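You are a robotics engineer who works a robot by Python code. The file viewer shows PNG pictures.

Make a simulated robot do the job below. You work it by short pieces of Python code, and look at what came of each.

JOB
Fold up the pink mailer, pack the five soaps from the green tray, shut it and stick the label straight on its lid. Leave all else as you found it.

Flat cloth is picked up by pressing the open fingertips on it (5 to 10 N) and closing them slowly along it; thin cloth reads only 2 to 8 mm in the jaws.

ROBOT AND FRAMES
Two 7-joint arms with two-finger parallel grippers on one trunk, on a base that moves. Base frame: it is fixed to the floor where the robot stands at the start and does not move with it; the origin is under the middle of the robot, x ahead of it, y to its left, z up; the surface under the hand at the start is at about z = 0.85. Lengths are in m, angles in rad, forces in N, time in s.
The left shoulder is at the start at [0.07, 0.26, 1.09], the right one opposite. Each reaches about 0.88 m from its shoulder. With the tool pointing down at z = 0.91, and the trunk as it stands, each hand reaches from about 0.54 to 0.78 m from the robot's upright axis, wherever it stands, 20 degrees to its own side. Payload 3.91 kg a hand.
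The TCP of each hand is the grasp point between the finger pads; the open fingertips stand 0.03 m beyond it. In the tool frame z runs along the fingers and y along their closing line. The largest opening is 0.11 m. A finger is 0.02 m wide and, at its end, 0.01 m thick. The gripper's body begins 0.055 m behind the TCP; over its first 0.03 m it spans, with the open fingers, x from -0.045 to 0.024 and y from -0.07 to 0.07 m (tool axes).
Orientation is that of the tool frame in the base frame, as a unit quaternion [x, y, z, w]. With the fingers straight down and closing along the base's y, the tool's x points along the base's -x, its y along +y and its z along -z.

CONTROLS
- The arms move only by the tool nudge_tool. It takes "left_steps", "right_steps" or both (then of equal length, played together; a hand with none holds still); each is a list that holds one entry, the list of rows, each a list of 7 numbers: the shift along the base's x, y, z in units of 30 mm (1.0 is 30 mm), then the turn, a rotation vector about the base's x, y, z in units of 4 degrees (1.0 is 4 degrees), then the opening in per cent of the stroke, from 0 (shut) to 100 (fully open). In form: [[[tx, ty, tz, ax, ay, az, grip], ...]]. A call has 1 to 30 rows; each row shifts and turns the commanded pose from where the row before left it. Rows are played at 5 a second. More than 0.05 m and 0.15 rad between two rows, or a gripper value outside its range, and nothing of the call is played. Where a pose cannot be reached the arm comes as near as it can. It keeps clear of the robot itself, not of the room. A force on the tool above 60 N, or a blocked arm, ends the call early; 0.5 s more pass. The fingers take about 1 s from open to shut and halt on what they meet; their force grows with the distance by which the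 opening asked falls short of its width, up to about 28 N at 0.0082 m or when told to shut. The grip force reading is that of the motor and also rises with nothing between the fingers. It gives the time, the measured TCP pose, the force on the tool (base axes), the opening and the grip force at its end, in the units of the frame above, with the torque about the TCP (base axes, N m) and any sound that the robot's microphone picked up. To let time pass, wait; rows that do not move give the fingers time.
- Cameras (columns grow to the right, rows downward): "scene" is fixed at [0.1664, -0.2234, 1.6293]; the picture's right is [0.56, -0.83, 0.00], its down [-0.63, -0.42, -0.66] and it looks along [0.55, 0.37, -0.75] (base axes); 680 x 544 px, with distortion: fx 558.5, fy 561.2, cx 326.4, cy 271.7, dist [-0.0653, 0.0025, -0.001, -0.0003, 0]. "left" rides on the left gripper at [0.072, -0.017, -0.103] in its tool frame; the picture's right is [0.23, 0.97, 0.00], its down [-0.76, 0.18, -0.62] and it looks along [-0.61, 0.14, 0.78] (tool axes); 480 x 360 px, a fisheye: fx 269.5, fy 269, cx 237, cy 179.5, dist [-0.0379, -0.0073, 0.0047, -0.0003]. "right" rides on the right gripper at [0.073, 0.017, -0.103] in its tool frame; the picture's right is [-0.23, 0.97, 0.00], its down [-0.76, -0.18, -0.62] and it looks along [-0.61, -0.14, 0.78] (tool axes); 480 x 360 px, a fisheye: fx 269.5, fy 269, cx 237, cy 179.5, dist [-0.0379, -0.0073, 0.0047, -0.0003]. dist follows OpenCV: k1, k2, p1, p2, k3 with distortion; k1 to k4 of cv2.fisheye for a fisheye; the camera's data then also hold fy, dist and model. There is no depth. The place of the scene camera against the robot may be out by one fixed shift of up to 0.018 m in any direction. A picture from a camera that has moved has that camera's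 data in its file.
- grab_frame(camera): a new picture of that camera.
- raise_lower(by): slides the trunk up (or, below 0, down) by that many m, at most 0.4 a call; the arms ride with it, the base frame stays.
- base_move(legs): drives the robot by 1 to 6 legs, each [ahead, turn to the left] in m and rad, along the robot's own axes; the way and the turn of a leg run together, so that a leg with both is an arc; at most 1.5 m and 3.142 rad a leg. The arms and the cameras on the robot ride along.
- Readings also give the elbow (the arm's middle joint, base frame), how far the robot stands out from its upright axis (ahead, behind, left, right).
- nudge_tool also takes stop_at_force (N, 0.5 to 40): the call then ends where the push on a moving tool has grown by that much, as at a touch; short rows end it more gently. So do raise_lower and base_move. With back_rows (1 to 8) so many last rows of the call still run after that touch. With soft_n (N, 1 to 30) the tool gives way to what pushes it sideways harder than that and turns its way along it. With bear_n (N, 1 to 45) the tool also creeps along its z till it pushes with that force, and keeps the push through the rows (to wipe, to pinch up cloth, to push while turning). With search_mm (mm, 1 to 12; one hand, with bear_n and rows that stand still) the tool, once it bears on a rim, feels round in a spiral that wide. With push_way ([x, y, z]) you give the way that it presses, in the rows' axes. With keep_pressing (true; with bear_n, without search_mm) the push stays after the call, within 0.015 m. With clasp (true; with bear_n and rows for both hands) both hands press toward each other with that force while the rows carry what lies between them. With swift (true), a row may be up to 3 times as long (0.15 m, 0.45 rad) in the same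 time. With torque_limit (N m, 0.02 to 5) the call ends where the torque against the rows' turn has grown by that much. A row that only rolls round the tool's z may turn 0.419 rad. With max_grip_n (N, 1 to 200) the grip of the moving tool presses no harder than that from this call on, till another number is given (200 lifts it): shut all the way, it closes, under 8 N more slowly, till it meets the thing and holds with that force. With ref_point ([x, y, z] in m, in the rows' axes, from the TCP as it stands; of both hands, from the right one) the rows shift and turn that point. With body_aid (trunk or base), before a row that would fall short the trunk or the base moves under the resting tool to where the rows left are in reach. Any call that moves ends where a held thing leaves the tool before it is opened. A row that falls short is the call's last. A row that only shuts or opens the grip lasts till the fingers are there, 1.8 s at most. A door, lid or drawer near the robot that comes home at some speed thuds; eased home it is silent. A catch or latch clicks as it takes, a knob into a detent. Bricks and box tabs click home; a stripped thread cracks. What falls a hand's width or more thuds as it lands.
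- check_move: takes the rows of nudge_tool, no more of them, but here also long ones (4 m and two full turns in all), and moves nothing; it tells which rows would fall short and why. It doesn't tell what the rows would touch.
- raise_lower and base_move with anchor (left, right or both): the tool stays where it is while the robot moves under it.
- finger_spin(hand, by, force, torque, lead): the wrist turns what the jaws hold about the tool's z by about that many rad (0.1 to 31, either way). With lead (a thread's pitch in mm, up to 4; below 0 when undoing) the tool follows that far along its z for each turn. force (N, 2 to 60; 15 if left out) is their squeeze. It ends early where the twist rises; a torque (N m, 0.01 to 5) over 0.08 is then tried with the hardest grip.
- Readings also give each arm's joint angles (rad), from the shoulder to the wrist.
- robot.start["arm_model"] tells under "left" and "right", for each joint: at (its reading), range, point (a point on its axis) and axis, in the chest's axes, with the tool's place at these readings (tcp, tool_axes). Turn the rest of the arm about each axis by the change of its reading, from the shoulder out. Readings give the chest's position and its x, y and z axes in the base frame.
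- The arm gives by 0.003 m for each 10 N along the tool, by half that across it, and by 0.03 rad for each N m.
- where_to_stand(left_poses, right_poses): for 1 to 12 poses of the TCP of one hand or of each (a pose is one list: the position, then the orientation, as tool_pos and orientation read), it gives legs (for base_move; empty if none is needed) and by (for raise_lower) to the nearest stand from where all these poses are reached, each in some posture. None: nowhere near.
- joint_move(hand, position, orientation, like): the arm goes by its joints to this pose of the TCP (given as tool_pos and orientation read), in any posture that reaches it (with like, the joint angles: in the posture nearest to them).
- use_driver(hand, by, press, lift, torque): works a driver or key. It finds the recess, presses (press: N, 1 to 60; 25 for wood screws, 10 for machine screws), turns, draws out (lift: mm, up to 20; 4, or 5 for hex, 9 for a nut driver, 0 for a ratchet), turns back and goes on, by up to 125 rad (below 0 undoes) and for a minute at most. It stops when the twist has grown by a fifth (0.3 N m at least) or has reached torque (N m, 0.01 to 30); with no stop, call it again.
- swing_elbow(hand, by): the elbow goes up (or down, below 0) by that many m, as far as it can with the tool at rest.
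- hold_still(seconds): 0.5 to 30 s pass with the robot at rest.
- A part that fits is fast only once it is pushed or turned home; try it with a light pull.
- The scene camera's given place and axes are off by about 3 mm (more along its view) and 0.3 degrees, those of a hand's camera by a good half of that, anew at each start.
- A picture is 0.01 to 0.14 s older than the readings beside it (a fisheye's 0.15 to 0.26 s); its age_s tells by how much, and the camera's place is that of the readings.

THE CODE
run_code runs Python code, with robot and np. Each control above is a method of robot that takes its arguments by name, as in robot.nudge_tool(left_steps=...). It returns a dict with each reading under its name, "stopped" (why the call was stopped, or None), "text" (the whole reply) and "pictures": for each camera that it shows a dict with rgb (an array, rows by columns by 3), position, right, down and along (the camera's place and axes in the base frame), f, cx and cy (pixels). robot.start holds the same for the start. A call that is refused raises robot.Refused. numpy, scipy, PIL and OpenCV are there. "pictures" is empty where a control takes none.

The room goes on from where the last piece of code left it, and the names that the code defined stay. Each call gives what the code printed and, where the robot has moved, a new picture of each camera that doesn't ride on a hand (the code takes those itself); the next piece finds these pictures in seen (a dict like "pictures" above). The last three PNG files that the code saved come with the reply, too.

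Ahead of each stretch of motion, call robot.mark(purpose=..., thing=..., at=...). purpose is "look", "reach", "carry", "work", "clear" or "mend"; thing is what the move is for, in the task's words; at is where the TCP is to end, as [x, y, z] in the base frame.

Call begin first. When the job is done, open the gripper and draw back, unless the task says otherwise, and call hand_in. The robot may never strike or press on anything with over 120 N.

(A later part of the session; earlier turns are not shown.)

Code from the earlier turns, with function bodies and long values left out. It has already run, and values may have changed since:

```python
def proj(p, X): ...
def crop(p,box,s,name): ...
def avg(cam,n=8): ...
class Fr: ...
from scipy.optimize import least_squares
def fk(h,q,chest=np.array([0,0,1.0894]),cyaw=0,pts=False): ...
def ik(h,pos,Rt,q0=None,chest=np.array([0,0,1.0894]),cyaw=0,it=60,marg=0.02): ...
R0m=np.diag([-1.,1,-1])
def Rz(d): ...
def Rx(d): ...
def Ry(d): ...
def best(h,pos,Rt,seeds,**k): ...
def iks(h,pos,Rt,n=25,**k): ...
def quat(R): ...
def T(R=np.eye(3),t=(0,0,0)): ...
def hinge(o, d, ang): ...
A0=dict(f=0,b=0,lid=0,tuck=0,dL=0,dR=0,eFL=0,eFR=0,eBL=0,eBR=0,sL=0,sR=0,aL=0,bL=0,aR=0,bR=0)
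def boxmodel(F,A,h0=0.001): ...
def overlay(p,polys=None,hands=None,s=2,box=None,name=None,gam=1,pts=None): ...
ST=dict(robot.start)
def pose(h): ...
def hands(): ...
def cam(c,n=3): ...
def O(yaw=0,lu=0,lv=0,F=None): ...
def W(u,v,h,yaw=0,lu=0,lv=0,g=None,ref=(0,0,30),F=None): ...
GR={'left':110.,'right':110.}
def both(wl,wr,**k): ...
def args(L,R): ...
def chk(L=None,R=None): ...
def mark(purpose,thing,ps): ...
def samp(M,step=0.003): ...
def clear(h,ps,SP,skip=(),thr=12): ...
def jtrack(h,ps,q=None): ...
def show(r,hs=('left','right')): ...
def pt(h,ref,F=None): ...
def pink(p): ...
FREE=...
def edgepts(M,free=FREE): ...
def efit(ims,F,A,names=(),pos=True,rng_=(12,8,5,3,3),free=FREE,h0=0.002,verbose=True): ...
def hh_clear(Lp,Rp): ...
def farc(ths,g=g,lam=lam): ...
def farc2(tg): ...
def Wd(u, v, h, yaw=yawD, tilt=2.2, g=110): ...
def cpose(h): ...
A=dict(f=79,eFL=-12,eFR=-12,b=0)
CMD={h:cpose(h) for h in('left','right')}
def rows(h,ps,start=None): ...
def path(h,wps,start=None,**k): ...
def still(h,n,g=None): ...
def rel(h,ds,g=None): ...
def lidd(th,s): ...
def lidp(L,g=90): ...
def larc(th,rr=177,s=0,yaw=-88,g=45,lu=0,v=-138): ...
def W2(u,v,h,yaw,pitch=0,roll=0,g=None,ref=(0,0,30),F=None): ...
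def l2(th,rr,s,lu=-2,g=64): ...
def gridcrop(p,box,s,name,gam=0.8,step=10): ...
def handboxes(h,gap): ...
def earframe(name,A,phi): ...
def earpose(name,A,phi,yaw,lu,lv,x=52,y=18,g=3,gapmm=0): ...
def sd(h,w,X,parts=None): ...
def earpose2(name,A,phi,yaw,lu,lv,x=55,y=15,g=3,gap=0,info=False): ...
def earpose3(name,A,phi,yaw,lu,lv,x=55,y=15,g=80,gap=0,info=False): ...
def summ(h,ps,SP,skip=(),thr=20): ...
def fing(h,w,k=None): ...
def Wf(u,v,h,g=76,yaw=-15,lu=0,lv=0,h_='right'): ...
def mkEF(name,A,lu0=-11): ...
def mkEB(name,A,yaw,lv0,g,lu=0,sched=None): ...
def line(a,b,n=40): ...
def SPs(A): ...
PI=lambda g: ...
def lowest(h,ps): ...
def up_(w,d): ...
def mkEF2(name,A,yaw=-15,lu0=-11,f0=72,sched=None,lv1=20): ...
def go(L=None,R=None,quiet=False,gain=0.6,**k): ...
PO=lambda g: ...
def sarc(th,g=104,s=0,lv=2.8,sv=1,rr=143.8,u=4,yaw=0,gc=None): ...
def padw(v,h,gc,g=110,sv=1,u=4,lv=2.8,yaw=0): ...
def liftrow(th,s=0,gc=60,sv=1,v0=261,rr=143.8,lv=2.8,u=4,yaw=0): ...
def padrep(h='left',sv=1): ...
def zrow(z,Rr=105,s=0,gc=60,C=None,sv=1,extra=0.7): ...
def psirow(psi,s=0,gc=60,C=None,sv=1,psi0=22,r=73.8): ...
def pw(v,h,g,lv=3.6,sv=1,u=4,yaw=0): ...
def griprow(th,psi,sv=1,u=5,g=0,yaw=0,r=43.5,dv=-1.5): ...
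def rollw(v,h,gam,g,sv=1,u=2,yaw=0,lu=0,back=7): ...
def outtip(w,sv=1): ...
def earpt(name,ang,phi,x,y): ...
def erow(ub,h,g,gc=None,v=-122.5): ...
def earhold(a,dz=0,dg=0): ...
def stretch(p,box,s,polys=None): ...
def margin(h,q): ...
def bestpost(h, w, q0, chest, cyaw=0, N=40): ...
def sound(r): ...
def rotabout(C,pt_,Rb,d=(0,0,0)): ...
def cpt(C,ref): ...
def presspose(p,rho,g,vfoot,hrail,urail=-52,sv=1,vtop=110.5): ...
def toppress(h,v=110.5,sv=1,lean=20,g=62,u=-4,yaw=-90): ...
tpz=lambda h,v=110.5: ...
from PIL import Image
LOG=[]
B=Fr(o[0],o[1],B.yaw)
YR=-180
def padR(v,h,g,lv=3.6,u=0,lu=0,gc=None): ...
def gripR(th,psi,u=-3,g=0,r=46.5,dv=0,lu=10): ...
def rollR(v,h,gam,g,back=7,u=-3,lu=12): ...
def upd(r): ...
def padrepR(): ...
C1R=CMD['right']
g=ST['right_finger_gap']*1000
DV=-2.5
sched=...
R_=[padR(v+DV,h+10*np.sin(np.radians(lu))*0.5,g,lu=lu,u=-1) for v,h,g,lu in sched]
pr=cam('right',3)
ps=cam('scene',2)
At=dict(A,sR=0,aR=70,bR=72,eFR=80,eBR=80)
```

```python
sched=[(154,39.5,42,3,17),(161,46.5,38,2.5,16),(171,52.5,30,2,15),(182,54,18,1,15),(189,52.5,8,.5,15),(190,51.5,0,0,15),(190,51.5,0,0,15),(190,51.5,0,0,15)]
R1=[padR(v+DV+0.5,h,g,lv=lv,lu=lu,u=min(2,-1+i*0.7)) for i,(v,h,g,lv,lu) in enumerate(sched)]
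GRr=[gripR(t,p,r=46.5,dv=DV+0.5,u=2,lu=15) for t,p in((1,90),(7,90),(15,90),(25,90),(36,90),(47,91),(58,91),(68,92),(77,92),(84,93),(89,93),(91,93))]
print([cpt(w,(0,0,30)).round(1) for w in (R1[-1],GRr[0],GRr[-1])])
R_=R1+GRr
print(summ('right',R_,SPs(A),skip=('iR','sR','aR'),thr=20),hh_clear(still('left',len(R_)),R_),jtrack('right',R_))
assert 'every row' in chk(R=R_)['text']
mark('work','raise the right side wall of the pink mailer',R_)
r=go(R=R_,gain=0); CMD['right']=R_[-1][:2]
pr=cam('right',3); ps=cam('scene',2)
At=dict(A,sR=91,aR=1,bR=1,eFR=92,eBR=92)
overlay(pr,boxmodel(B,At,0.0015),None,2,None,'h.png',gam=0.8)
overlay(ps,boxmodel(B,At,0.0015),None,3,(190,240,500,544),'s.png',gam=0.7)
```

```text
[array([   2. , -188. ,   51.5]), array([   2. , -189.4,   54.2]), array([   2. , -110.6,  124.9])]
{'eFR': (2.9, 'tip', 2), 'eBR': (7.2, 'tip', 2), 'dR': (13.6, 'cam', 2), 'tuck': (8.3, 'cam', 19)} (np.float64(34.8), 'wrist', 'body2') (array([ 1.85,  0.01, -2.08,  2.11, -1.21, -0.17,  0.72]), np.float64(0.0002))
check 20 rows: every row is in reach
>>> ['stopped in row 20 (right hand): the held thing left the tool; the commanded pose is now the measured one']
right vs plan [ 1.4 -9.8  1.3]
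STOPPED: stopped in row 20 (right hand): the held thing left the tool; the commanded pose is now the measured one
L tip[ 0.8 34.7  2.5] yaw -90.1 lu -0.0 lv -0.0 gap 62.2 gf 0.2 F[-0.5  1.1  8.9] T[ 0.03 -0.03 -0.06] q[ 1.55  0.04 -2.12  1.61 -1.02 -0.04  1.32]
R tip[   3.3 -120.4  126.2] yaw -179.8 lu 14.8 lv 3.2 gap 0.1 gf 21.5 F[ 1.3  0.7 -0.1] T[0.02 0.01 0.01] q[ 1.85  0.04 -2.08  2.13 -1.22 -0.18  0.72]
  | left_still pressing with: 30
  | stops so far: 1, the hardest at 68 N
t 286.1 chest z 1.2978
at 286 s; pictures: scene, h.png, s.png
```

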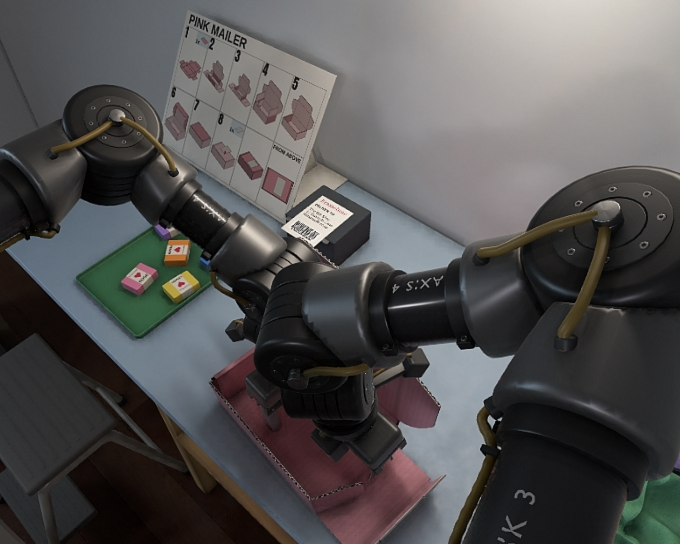

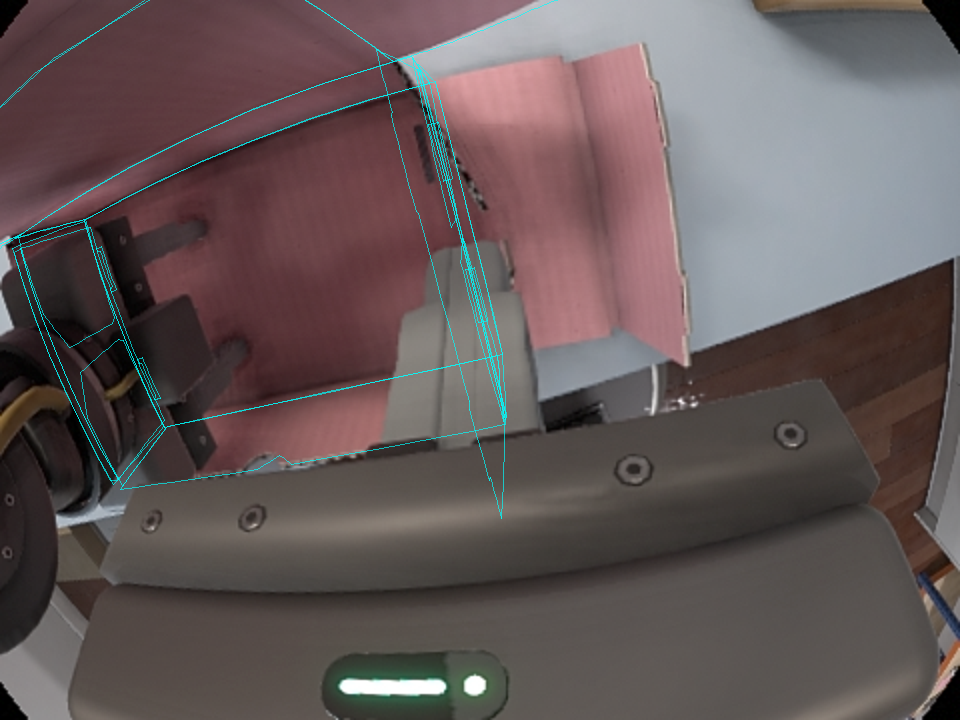

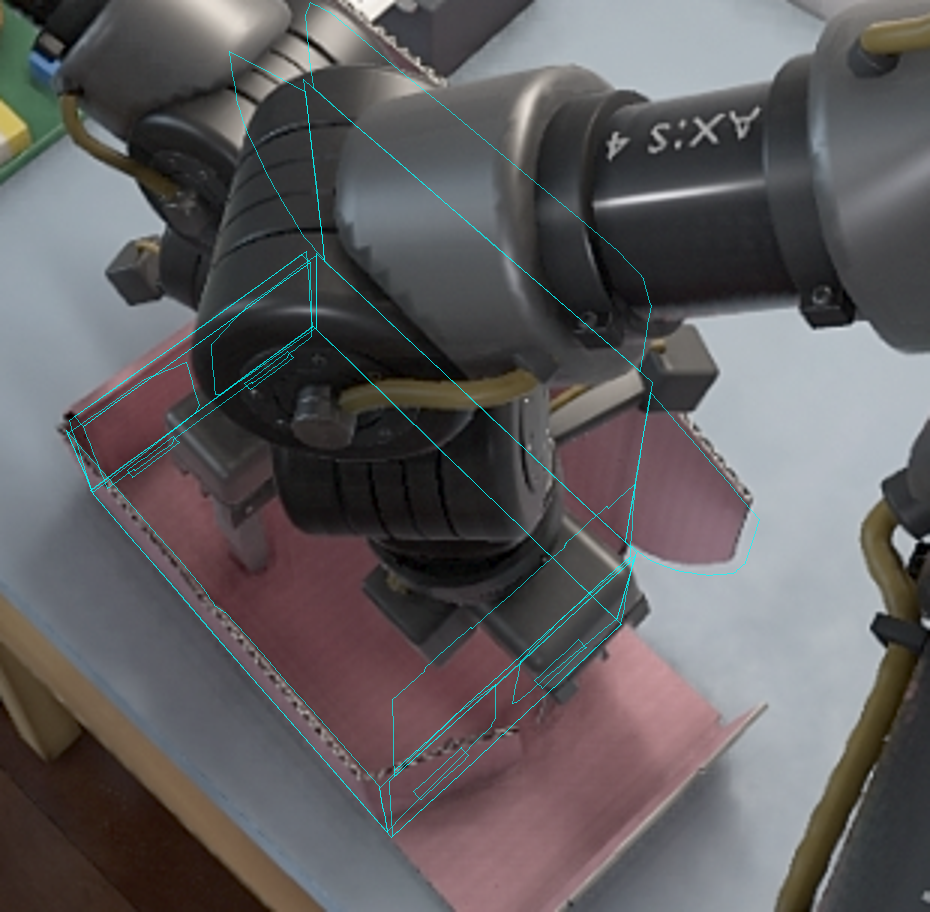

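```python
print(LOG[-1][:300])
pr=cam('right',4); ps=cam('scene',4); pl=cam('left',4)
At=dict(A,sR=8,aR=30,bR=30,eFR=70,eBR=70)
B3,A3=efit([ps,pl],B,At,['f'],True,free={k:FREE[k] for k in('tuck','dR','dL','f')}); print((B.l(B3.o)*1000).round(1))
gridcrop(pr,(190,10,370,200),6,'h.png',gam=0.7)
gridcrop(ps,(290,440,460,544),6,'s.png',gam=0.7)
```

```text
t: 286.1
left_tool_pos: [0.4715, 0.0518, 0.8825]
left_orientation: [0.788, 0.616, 0.0, 0.0]
left_wrist_force: [-0.2, 1.2, 8.9]
left_still pressing with: 30
left_wrist_torque: [0.02, -0.04, -0.06]
left_finger_gap: 0.0622
left_gripper_force: 0.2
left_joint angles: [1.546, 0.042, -2.124, 1.613, -1.018,
fit [ 6.16  6.55 -1.28 84.29] n [20, 4] rms 0.47 -> [0.4686 0.0249 0.85  ] -15.19
[4.4 7.8 0. ]
at 286 s; pictures: h.png, s.png
```

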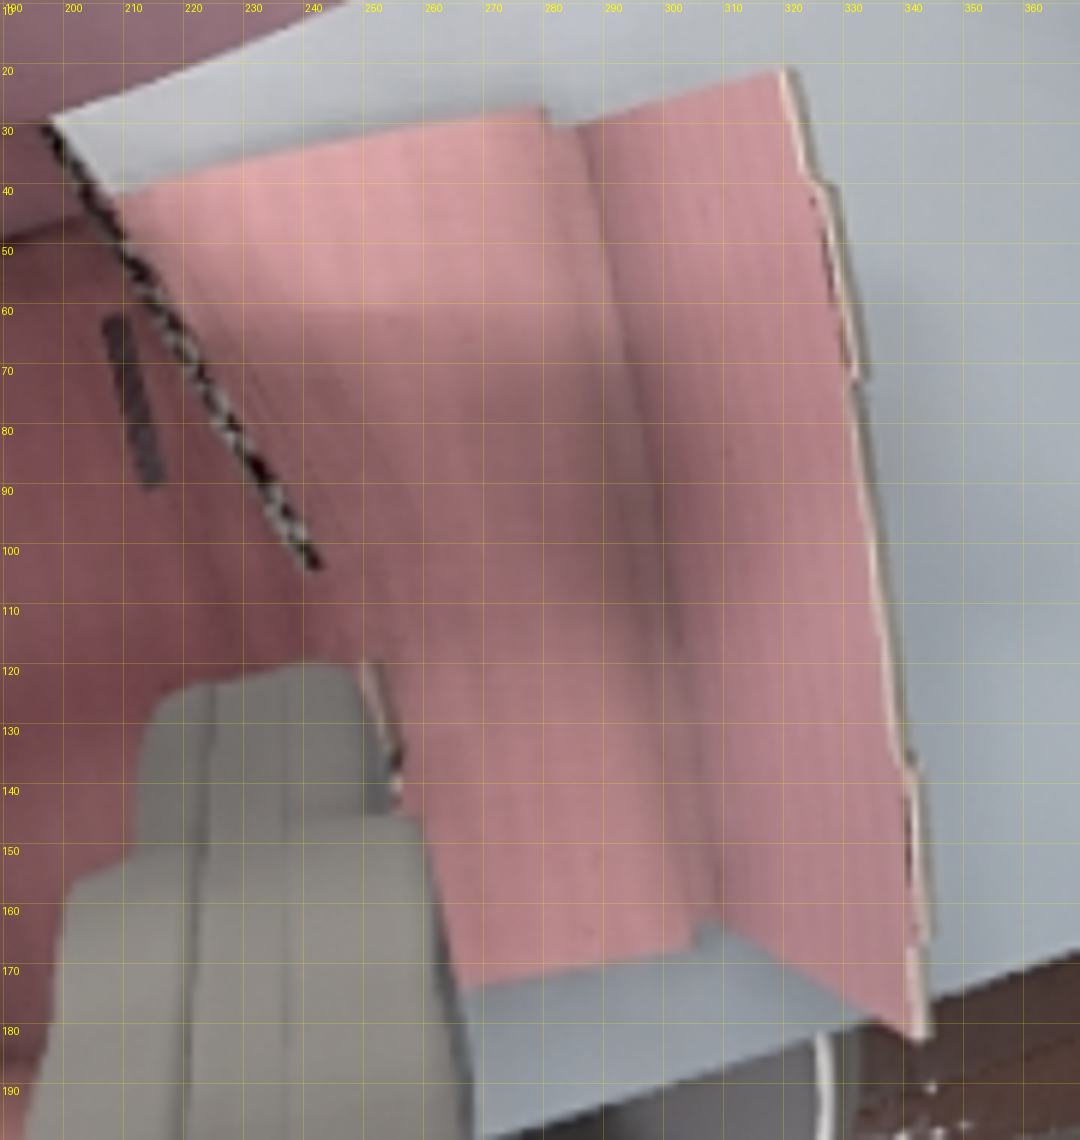

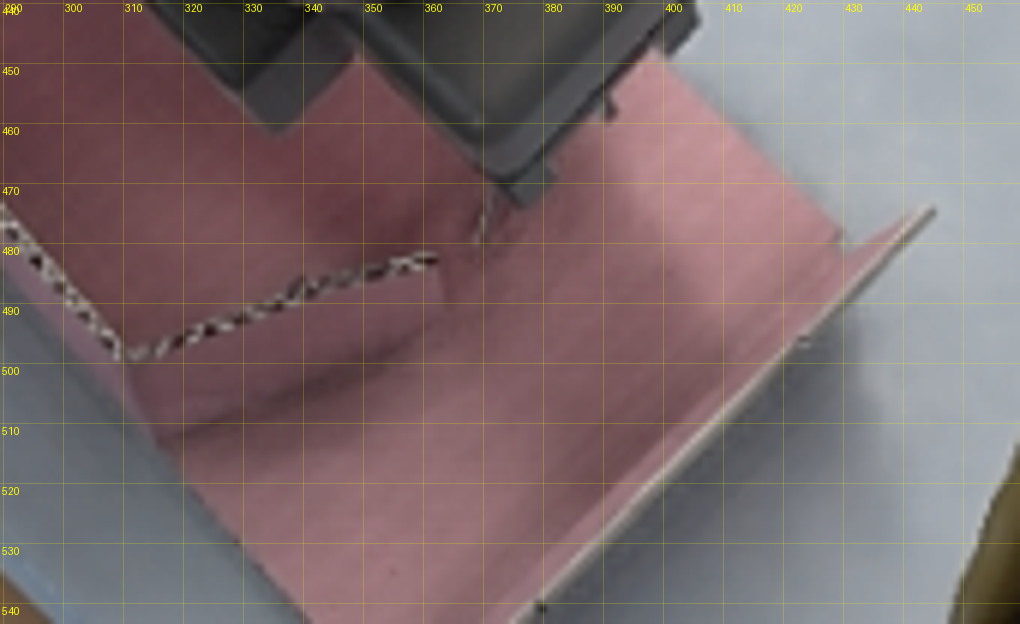

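```python
def pfit(obs,F,A,names,pos=True,h0=0.0015,verbose=True,prior=0.02):
    x0=np.r_[0,0,0,[A.get(n,A0.get(n,0)) for n in names]].astype(float)
    def mk(x):
        a=dict(A); a.update(dict(zip(names,x[3:])))
        return (Fr(F.o[0]+x[0]/1000,F.o[1]+x[1]/1000,F.yaw+np.radians(x[2])) if pos else F),a
    def P(M,k): return M[k[0]].mean(0) if k[1] is None else M[k[0]][k[1]]
    def res(x):
        M=boxmodel(*mk(x),h0); return np.concatenate([proj(p,P(M,k))-np.array(uv) for p,k,uv in obs]+[(x-x0)*prior])
    s=least_squares(res,x0,loss='soft_l1',f_scale=1.0); F2,a=mk(s.x)
    if verbose: print('off',(F.l(F2.o)*1000).round(1),'dyaw',round(s.x[2],2),dict(zip(names,s.x[3:].round(1))),'res',s.fun[:2*len(obs)].reshape(-1,2).round(1).tolist())
    return F2,a
M=boxmodel(B,dict(At),0.0015)
for k in('sR','iR','eBR','eFR'): print(k,(B.l(M[k])*1000).round(0).tolist())
```

```text
sR [[-75.0, -117.0, 1.0], [-74.0, -186.0, 11.0], [75.0, -186.0, 11.0], [74.0, -116.0, 1.0]]
iR [[-72.0, -191.0, 16.0], [-68.0, -216.0, 77.0], [-52.0, -216.0, 77.0], [-51.0, -217.0, 80.0], [-27.0, -217.0, 80.0], [-26.0, -216.0, 77.0], [26.0, -216.0, 77.0], [27.0, -217.0, 80.0], [51.0, -217.0, 80.0], [52.0, -216.0, 77.0], [69.0, -216.0, 77.0], [72.0, -191.0, 16.0]]
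eBR [[75.0, -113.0, 3.0], [12.0, -136.0, 7.0], [10.0, -137.0, 11.0], [12.0, -137.0, 56.0], [35.0, -129.0, 67.0], [78.0, -113.0, 67.0]]
eFR [[-75.0, -113.0, 3.0], [-12.0, -136.0, 7.0], [-10.0, -137.0, 11.0], [-12.0, -137.0, 56.0], [-35.0, -129.0, 67.0], [-78.0, -113.0, 67.0]]
at 286 s; pictures: none, as the robot has not moved
```

```python
obs=[(pr,('sR',2),(279.5,27)),(pr,('sR',1),(305.5,167)),(pr,('iR',10),(320,21.5)),(pr,('iR',1),(342.5,182)),(pr,('slot1',None),(211.8,76.5)),(pr,('eBR',3),(242,104)),(pr,('eBR',5),(197,30)),
     (ps,('sR',2),(429,478)),(ps,('iR',10),(444.5,474)),(ps,('eFR',3),(361.5,483)),(ps,('eFR',5),(310.5,498.5))]
B4,A4=pfit(obs,B,At,['sR','aR','bR','eFR','eBR','f','b'])
M=boxmodel(B4,A4,0.0015)
overlay(pr,M,None,2,None,'h.png',gam=0.8)
overlay(ps,M,None,3,(190,240,500,544),'s.png',gam=0.7)
```

```text
off [2.3 8.1 0. ] dyaw -0.81 {'sR': np.float64(3.6), 'aR': np.float64(-8.0), 'bR': np.float64(82.9), 'eFR': np.float64(66.8), 'eBR': np.float64(73.0), 'f': np.float64(84.3), 'b': np.float64(86.7)} res [[0.5, 1.2], [-0.2, -0.4], [-0.1, -0.6], [0.2, 0.0], [0.6, 0.0], [0.3, 0.6], [-0.5, -0.3], [-0.1, -0.1], [0.1, -0.2], [0.4, -0.1], [-0.8, -0.3]]
at 286 s; pictures: h.png, s.png
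```

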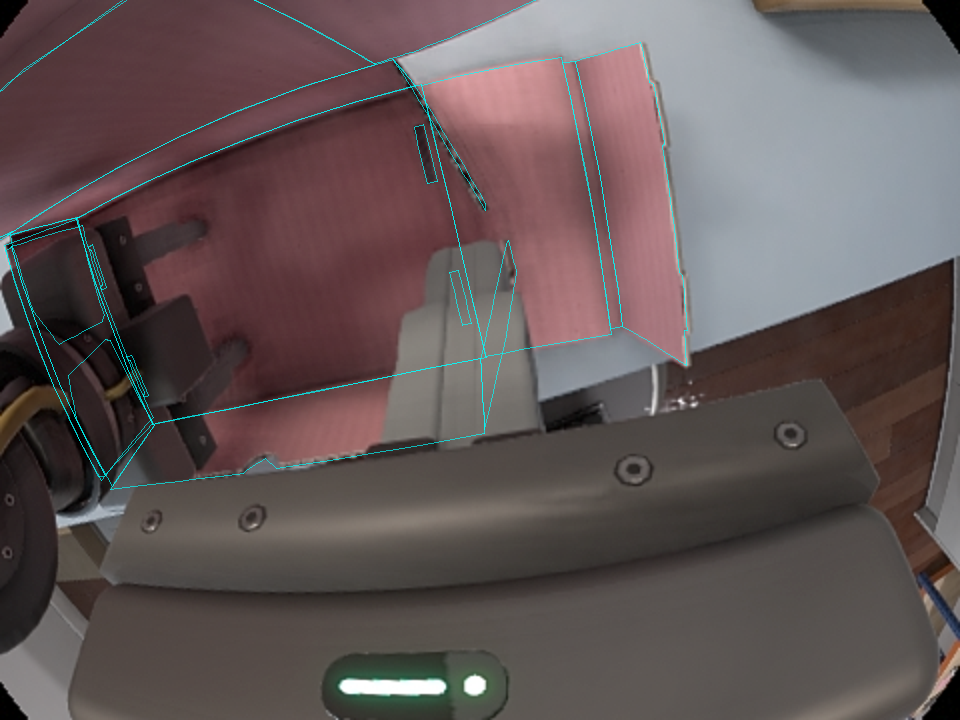

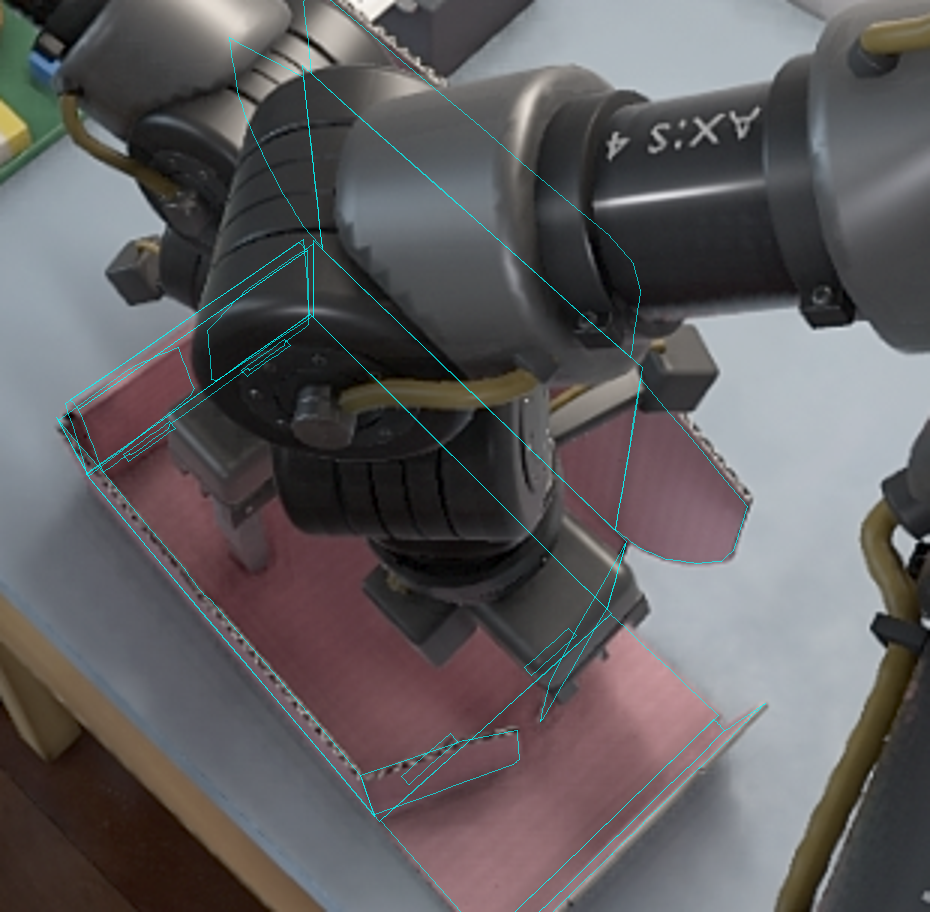

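```python
B=B4; A.update(f=84.5,b=87,eFR=67,eBR=73,sR=3.6,aR=0,bR=74)
def gripR2(th,psi,a=0,u=2,g=0,r=46.5,lu=15,back=0,side=0):
    t=np.radians(th); p=np.radians(psi); m=t+np.radians(a)
    v=116.5+70*np.cos(t)+7*np.cos(m)+(r+back)*np.cos(p)+side*np.sin(p); h=1.5+70*np.sin(t)+7*np.sin(m)+(r+back)*np.sin(p)-side*np.cos(p)
    R=B.R@Rx(90-psi)@Ry(-lu)@Rz(YR)@R0m
    return (B.w(np.array([u,-v,h])/1000.)-R@np.array([0,0,30])/1000.,R,g)
for h in('left','right'): CMD[h]=cpose(h)
GR['right']=0
print(cpt(CMD['left'],(0,0,30)),cpt(CMD['right'],(0,0,30)))
wl=[W(-1,20,20,-90,0,2,g=60),W(0,-50,68,-90,0,10,g=58),W(0,-110,82,-90,0,17,g=56),W(0,-146,74,-90,0,20,g=56),W(0,-153,54,-90,0,20,g=56)]
def Rh(v,h,gam,g,lu=12,u=2):
    R=B.R@Rx(gam)@Ry(-lu)@Rz(YR)@R0m
    return (B.w(np.array([u,-v,h])/1000.)-R@np.array([0,0,30])/1000.,R,g)
wr=[Rh(150,124,3,10),Rh(205,112,18,30),Rh(222,96,27,36),Rh(222,90,28,36)]
Lp,Rp=both(wl,wr,v=0.03)
SP=SPs(A)
print(len(Lp),summ('left',Lp,SP,thr=20),summ('right',Rp,SP,thr=25),hh_clear(Lp,Rp),jtrack('left',Lp),jtrack('right',Rp))
wl2=[W(0,-135,42,-90,0,17,g=56),W(0,-112,22,-90,0,13,g=56),W(0,-100,10,-90,0,10,g=56),W(0,-100,6,-90,0,10,g=56)]
wr2=[Rh(219,84,24,36),gripR2(3.6,74,g=32,back=14,lu=13),gripR2(3.6,77,g=22,r=44,lu=13)]
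Lq=path('left',wl2,start=Lp[-1],v=0.015); Rq=path('right',wr2,start=Rp[-1],n=len(Lq))
print(len(Lq),summ('left',Lq,SP,thr=20,skip=('eFR','eBR')),summ('right',Rq,SP,thr=25),hh_clear(Lq,Rq),jtrack('left',Lp+Lq),jtrack('right',Rp+Rq))
for th,psi in((4,77),(20,76),(40,74),(55,73),(70,72)):
    w=gripR2(th,psi,r=44,lu=13); print(th,hh_clear([Lq[-1]],[w]),summ('left',[Lq[-1]],SPs(dict(A,sR=th,bR=psi-th)),thr=30,skip=('eFR','eBR','base')),summ('right',[w],SP,thr=25,skip=('iR','sR','aR')))
chk(Lp+Lq,Rp+Rq);
```

```text
[-1.77232441 26.34743858 -0.17      ] [   2.83213532 -128.53678777  126.23312291]
10 {'base': (7.7, 'tip', 0), 'lid': (17.5, 'body2', 7), 'tuck': (16.9, 'body2', 6), 'eFR': (3.0, 'tip', 9), 'eBR': (7.8, 'tip', 7), 'dR': (17.8, 'body2', 8)} {} (np.float64(46.3), 'motor', 'body') (array([ 1.51, -0.1 , -1.93,  1.55, -0.87,  0.01,  1.38]), np.float64(0.0001)) (array([ 1.53,  0.89, -2.03,  2.38, -0.69, -0.59, -0.08]), np.float64(0.0001))
7 {'lid': (18.1, 'body2', 0), 'dR': (18.0, 'body2', 0), 'base': (3.1, 'tip', 6), 'sR': (9.1, 'tip', 6)} {'iR': (10.3, 'tip', 6)} (np.float64(37.1), 'motor', 'body') (array([ 1.49, -0.12, -2.04,  1.49, -0.94, -0.01,  1.36]), np.float64(0.0002)) (array([ 1.58,  0.51, -2.14,  2.28, -0.97, -0.63,  0.33]), np.float64(0.0001))
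4 (np.float64(37.2), 'motor', 'body') {'f': (29.9, 'body', 0), 'b': (27.7, 'body', 0), 'lid': (19.5, 'body2', 0), 'tuck': (25.4, 'wrist', 0), 'dR': (19.7, 'body2', 0), 'sR': (9.1, 'tip', 0)} {}
20 (np.float64(38.8), 'motor', 'body') {'f': (29.9, 'body', 0), 'b': (27.7, 'body', 0), 'lid': (19.5, 'body2', 0), 'tuck': (25.4, 'wrist', 0), 'dR': (19.7, 'body2', 0), 'sR': (9.1, 'tip', 0)} {}
40 (np.float64(36.6), 'motor', 'body') {'f': (29.9, 'body', 0), 'b': (27.7, 'body', 0), 'lid': (19.5, 'body2', 0), 'tuck': (25.4, 'wrist', 0), 'dR': (19.7, 'body2', 0), 'sR': (9.1, 'tip', 0)} {}
55 (np.float64(29.1), 'wrist', 'body') {'f': (29.9, 'body', 0), 'b': (27.7, 'body', 0), 'lid': (19.5, 'body2', 0), 'tuck': (25.4, 'wrist', 0), 'dR': (19.7, 'body2', 0), 'sR': (9.1, 'tip', 0)} {}
70 (np.float64(12.7), 'motor', 'tip') {'f': (29.9, 'body', 0), 'b': (27.7, 'body', 0), 'lid': (19.5, 'body2', 0), 'tuck': (25.4, 'wrist', 0), 'dR': (19.7, 'body2', 0), 'sR': (8.4, 'tip', 0), 'iR': (20.8, 'motor', 0)} {}
check 17 rows: every row is in reach
at 286 s; pictures: scene
```

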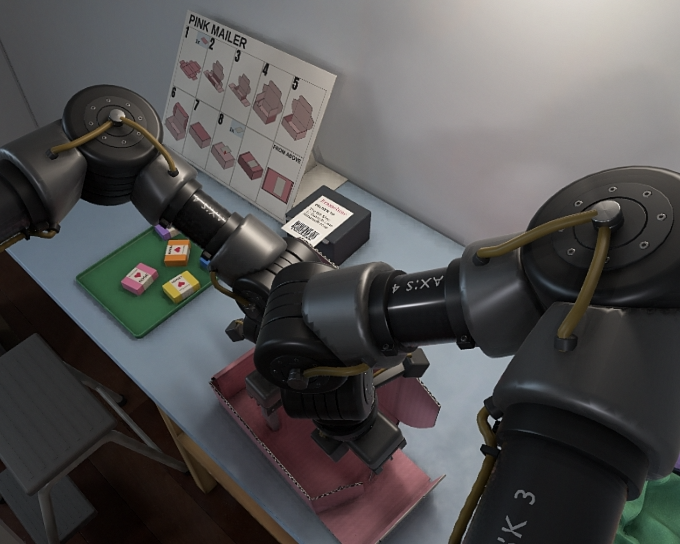

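```python
wr=[Rh(160,122,5,14),Rh(203,104,15,34),gripR2(3.6,74,g=34,back=38,lu=13),gripR2(3.6,74,g=30,r=44,lu=13)]
R_=path('right',wr,v=0.028)
R_+=[gripR2(3.6,p,g=g,r=44,lu=13) for p,g in((72,12),(69,0),(66,0),(64,0),(64,0))]
print(len(R_),summ('right',R_[:-5],SP,thr=25),lowest('right',R_).min(),jtrack('right',R_))
wl=[W(-1,20,20,-90,0,2,g=60),W(0,-50,68,-90,0,10,g=58),W(0,-110,82,-90,0,17,g=56),W(0,-147,74,-90,0,20,g=56),W(0,-154,54,-90,0,20,g=56)]
Lp=path('left',wl,v=0.03); print(hh_clear(Lp,[R_[-1]]*len(Lp)))
assert 'every row' in chk(R=R_)['text']
mark('mend','inner wall of the right side of the pink mailer',R_)
r=go(R=R_,gain=0); CMD['right']=R_[-1][:2]
pr=cam('right',3); overlay(pr,boxmodel(B,dict(A,bR=60),0.0015),None,2,None,'h.png',gam=0.8)
```

```text
13 {'iR': (8.3, 'tip', 6)} 39.5 (array([ 1.43,  0.81, -2.06,  2.3 , -0.63, -0.68, -0.15]), np.float64(0.0002))
(np.float64(36.1), 'motor', 'body')
check 13 rows: every row is in reach
right vs plan [-2.8  1.3 -2.9]
L tip[-1.9 26.5  2.4] yaw -89.2 lu 0.1 lv 0.1 gap 62.2 gf 0.2 F[ 0.8  3.4 30.3] T[ 0.06  0.12 -0.03] q[ 1.54  0.04 -2.12  1.6  -1.02 -0.04  1.31]
R tip[  -0.9 -211.3   43.1] yaw 173.9 lu 14.4 lv -25.5 gap 2.0 gf 27.7 F[-1.8  0.6  0. ] T[0.06 0.12 0.02] q[ 1.4   0.81 -2.04  2.29 -0.62 -0.68 -0.16]
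  | left_still pressing with: 30
  | stops so far: 1, the hardest at 68 N
t 288.9 chest z 1.3004
at 289 s; pictures: scene, h.png
```

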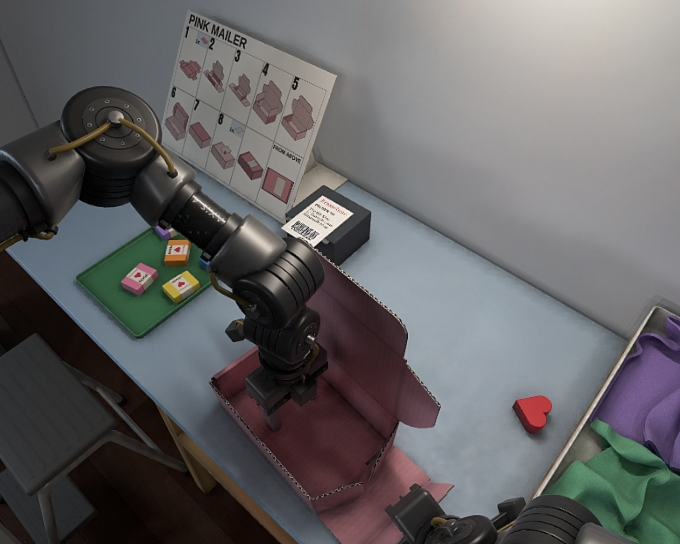

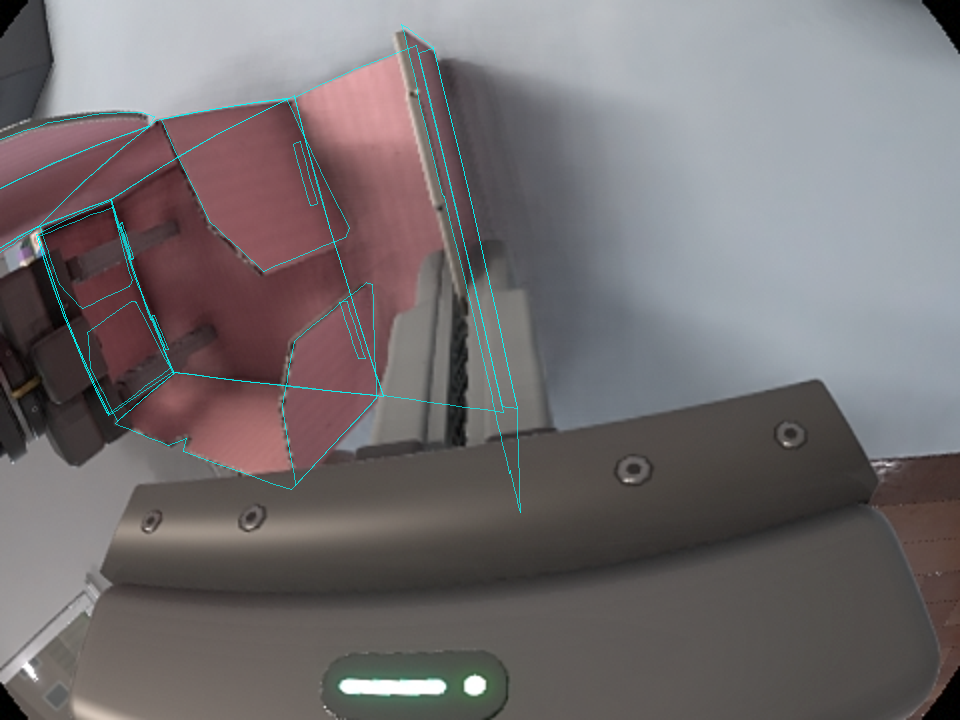

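```python
CMD['right']=cpose('right'); CMD['left']=cpose('left')
wl=[W(-1,20,20,-90,0,2,g=60),W(0,-45,68,-90,0,10,g=58),W(0,-105,84,-90,0,17,g=56),W(0,-146,78,-90,0,20,g=56)]
L_=path('left',wl,v=0.032)
assert 'every row' in chk(L=L_)['text']
mark('reach','right ears of the pink mailer',L_)
r=go(L=L_,gain=1.0)
pl=cam('left',3); overlay(pl,boxmodel(B,dict(A,bR=60),0.0015),None,2,None,'h.png',gam=0.7)
```

```text
check 9 rows: every row is in reach
left vs plan [ 0.6  0.4 -1.8]
L tip[   0.6 -145.6   76.2] yaw -90.1 lu -0.1 lv 19.9 gap 56.4 gf 0.1 F[-0.3  0.2 -0.1] T[ 0.01 -0.02 -0.02] q[ 1.53 -0.07 -1.89  1.59 -0.92  0.02  1.39]
R tip[   3.1 -212.    44. ] yaw 173.9 lu 14.2 lv -25.2 gap 2.0 gf 28.1 F[-0.3 -0.7  0. ] T[ 0.01  0.01 -0.03] q[ 1.39  0.81 -2.04  2.28 -0.61 -0.68 -0.18]
  | stops so far: 1, the hardest at 68 N
t 291.1 chest z 1.3037
at 291 s; pictures: scene, h.png
```

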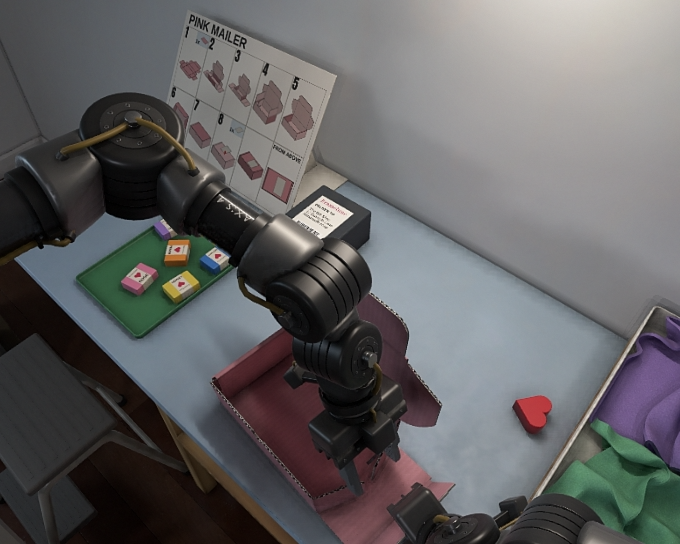

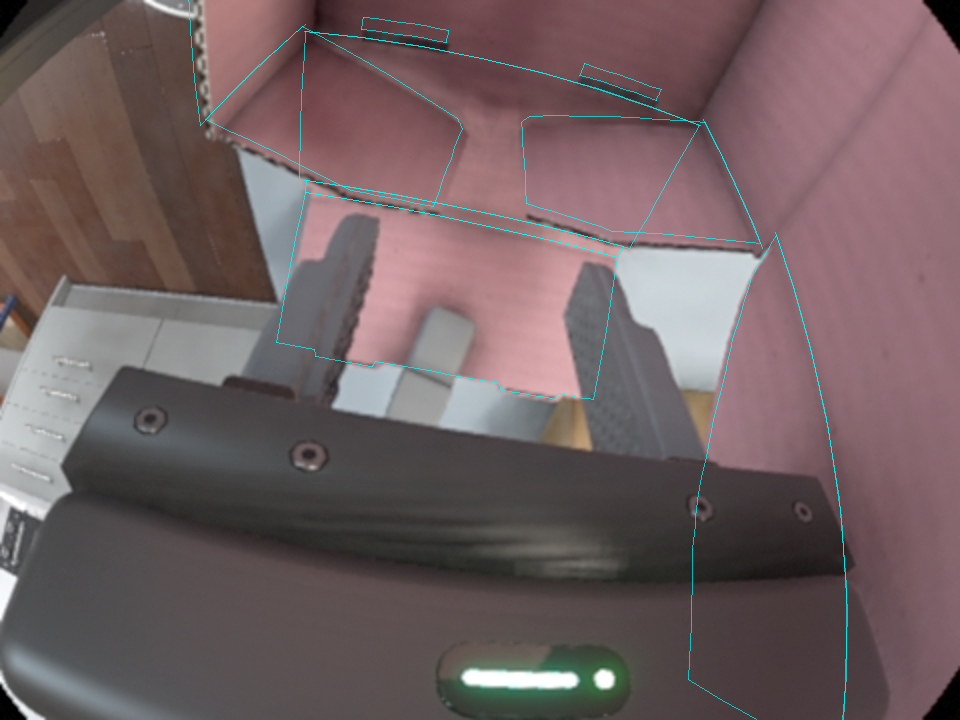

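```python
pr=cam('right',3); ps=cam('scene',3)
gridcrop(pl,(90,0,400,140),4,'h.png',gam=0.7)
gridcrop(pr,(60,0,260,260),4,'r.png',gam=0.7)
overlay(ps,boxmodel(B,dict(A,bR=60),0.0015),None,3,(190,240,500,544),'s.png',gam=0.7)
```

```text
at 291 s; pictures: h.png, r.png, s.png
```

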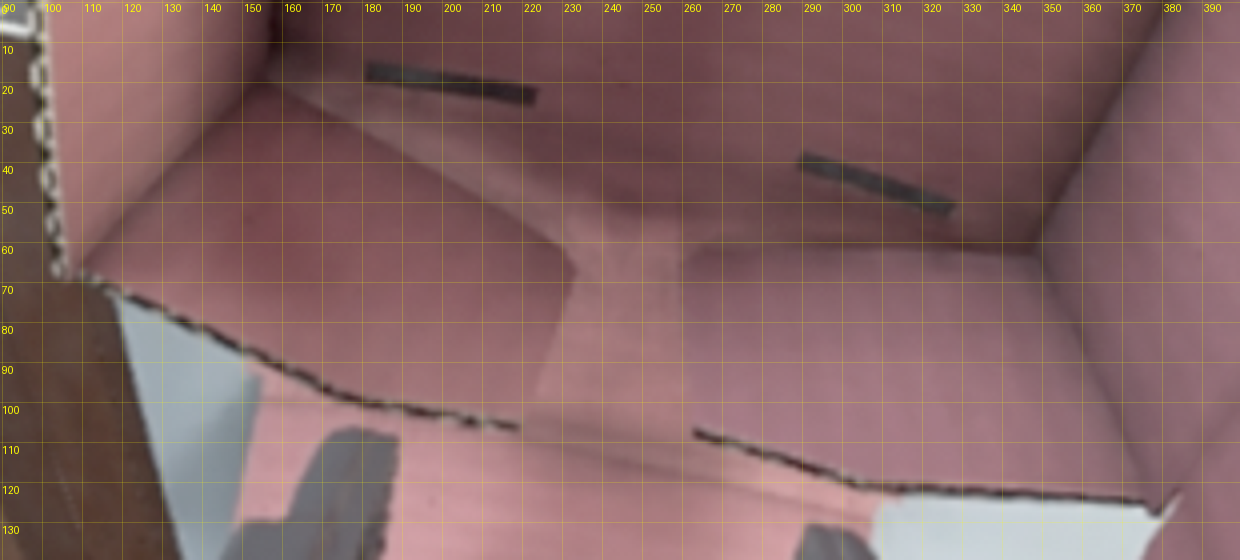

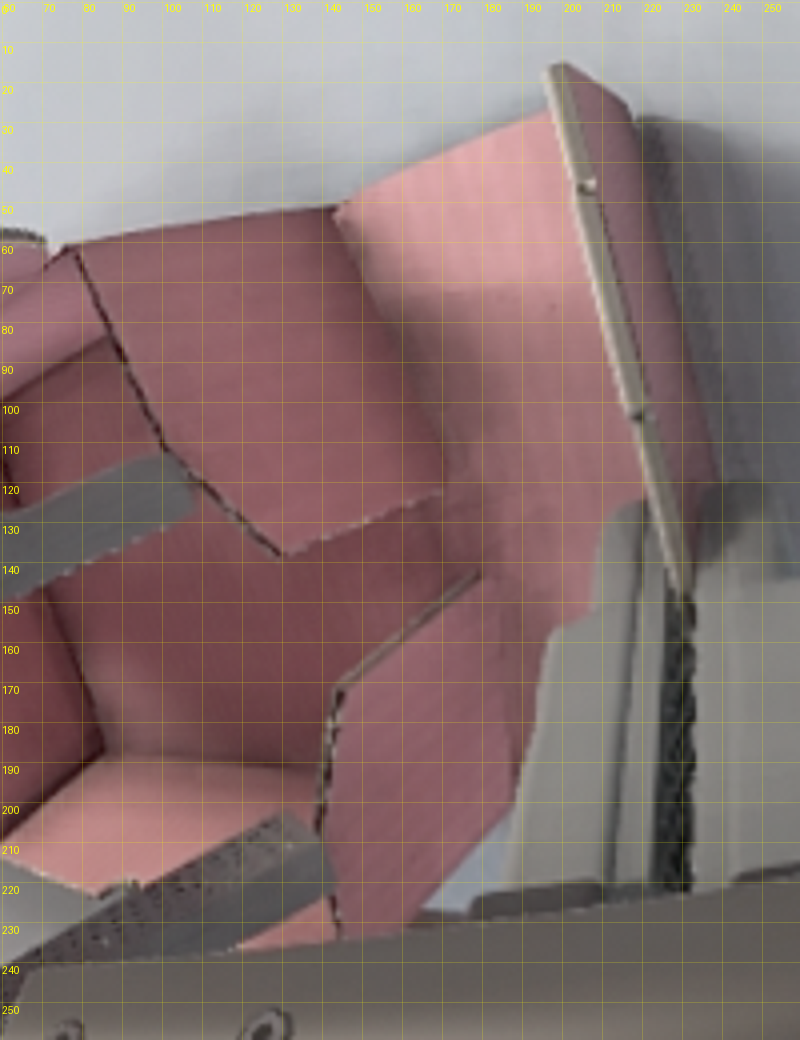

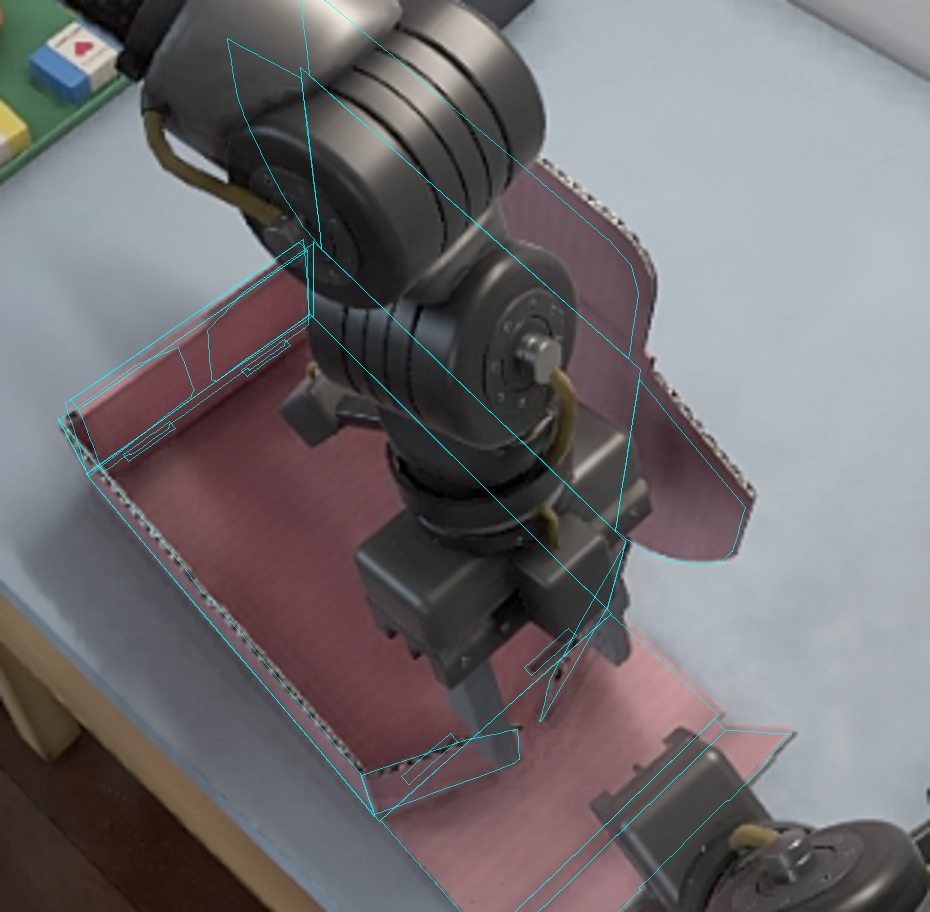

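```python
obsL=[(pl,('slot3',None),(202,20.5)),(pl,('slot1',None),(308,45.5)),(pl,('eFR',3),(219,106)),(pl,('eBR',3),(263,107.5)),(pl,('eFR',4),(176,98.5)),(pl,('eBR',4),(304,120.5)),(pl,('eFR',5),(107,69)),(pl,('eBR',5),(379,126))]
obsR=[(pr,('eBR',3),(130,138)),(pr,('eFR',3),(143.5,171.5)),(pr,('eBR',4),(101,111)),(pr,('eBR',5),(78,61)),(pr,('eBR',0),(144,51)),(pr,('iR',10),(198,16))]
for o in(obsL,obsR,obsL+obsR): B5,A5=pfit(o,B,dict(A,bR=60),['eFR','eBR','f','b','bR'])
```

```text
off [-1.1 -5.   0. ] dyaw 0.85 {'eFR': np.float64(70.2), 'eBR': np.float64(73.4), 'f': np.float64(84.2), 'b': np.float64(86.5), 'bR': np.float64(60.0)} res [[-0.5, 0.3], [0.7, -0.0], [0.1, -0.2], [-0.3, -0.1], [1.1, 1.3], [1.1, 0.3], [-3.0, -0.7], [-1.2, -0.4]]
off [-0.9  0.7  0. ] dyaw 0.35 {'eFR': np.float64(70.0), 'eBR': np.float64(73.1), 'f': np.float64(84.3), 'b': np.float64(85.2), 'bR': np.float64(60.3)} res [[-0.8, -1.1], [0.0, 0.0], [2.1, 1.0], [1.8, -0.6], [-1.5, 0.6], [-0.0, -0.0]]
off [-2.2 -5.   0. ] dyaw 0.88 {'eFR': np.float64(71.4), 'eBR': np.float64(75.4), 'f': np.float64(84.3), 'b': np.float64(84.9), 'bR': np.float64(63.8)} res [[-2.0, 0.0], [-0.6, -0.6], [-0.3, -2.0], [0.7, -0.9], [0.0, -0.1], [3.0, 0.1], [-4.5, -0.8], [-0.1, -0.3], [1.2, -0.5], [3.3, -0.6], [4.3, 0.7], [4.6, -3.0], [2.1, -0.8], [-0.3, -2.3]]
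at 291 s; pictures: none, as the robot has not moved
```

```python
o=B.w(np.array([-1,-2.5,0])/1000); B=Fr(o[0],o[1],B.yaw+np.radians(0.6))
wl=[W(0,-151,68,-90,0,20,g=56),W(0,-152,54,-90,0,19,g=56),W(0,-135,40,-90,0,16,g=56),W(0,-113,22,-90,0,12,g=56),W(0,-100,10,-90,0,9,g=56),W(0,-100,6,-90,0,9,g=56)]
L_=path('left',wl,v=0.016)
print(len(L_),hh_clear(L_,still('right',len(L_))),lowest('left',L_).min())
assert 'every row' in chk(L=L_)['text']
mark('work','fold the right ears of the pink mailer in',L_)
r=go(L=L_,quiet=True); show(r)
if not r.get('stopped') and np.linalg.norm(ST['left_wrist_force'])<10:
    r=go(L=still('left',5),bear_n=22,keep_pressing=True)
pl=cam('left',3); pr=cam('right',3); M=boxmodel(B,dict(A,bR=60,eFR=130,eBR=130),0.0015)
a=overlay(pl,M,None,2,None,gam=0.7); b=overlay(pr,M,None,2,None,gam=0.7)
Image.fromarray(np.hstack([np.array(a),np.array(b)])).save('h.png')
```

```text
8 (np.float64(32.7), 'motor', 'body') 4.4
check 8 rows: every row is in reach
left vs plan [-1.5 -0.1 -0.5]
L tip[  -1.5 -100.2    5.5] yaw -90.0 lu -0.1 lv 9.2 gap 56.0 gf 0.0 F[-0.4 -1.8  0.2] T[ 0.06 -0.02 -0.02] q[ 1.46 -0.13 -2.01  1.47 -0.98 -0.04  1.35]
R tip[   1.4 -209.4   44. ] yaw 173.1 lu 14.7 lv -25.2 gap 2.0 gf 28.2 F[-1.1  0.2  1.1] T[ 0.04 -0.12  0.03] q[ 1.39  0.81 -2.04  2.28 -0.61 -0.68 -0.18]
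  | stops so far: 1, the hardest at 68 N
t 293.2 chest z 1.3036
left vs plan [-0.3 -0.6 -8.3]
L tip[ -1.4 -99.6   3.8] yaw -90.1 lu -0.1 lv 8.9 gap 55.6 gf 0.1 F[-0.8  3.4 21.2] T[ 0.23  0.03 -0.02] q[ 1.45 -0.13 -2.01  1.46 -0.98 -0.04  1.34]
R tip[   1.6 -209.2   44.3] yaw 173.3 lu 14.6 lv -25.1 gap 2.0 gf 28.3 F[ 3.9  0.8 -0.5] T[0.03 0.16 0.07] q[ 1.39  0.81 -2.04  2.27 -0.61 -0.68 -0.18]
  | left_mean force: [0.16, 2.27, 17.82]
  | left_still pressing with: 22
  | right_mean force: [2.35, -0.07, 0.18]
  | stops so far: 1, the hardest at 68 N
t 294.5 chest z 1.304
at 295 s; pictures: scene, h.png
```

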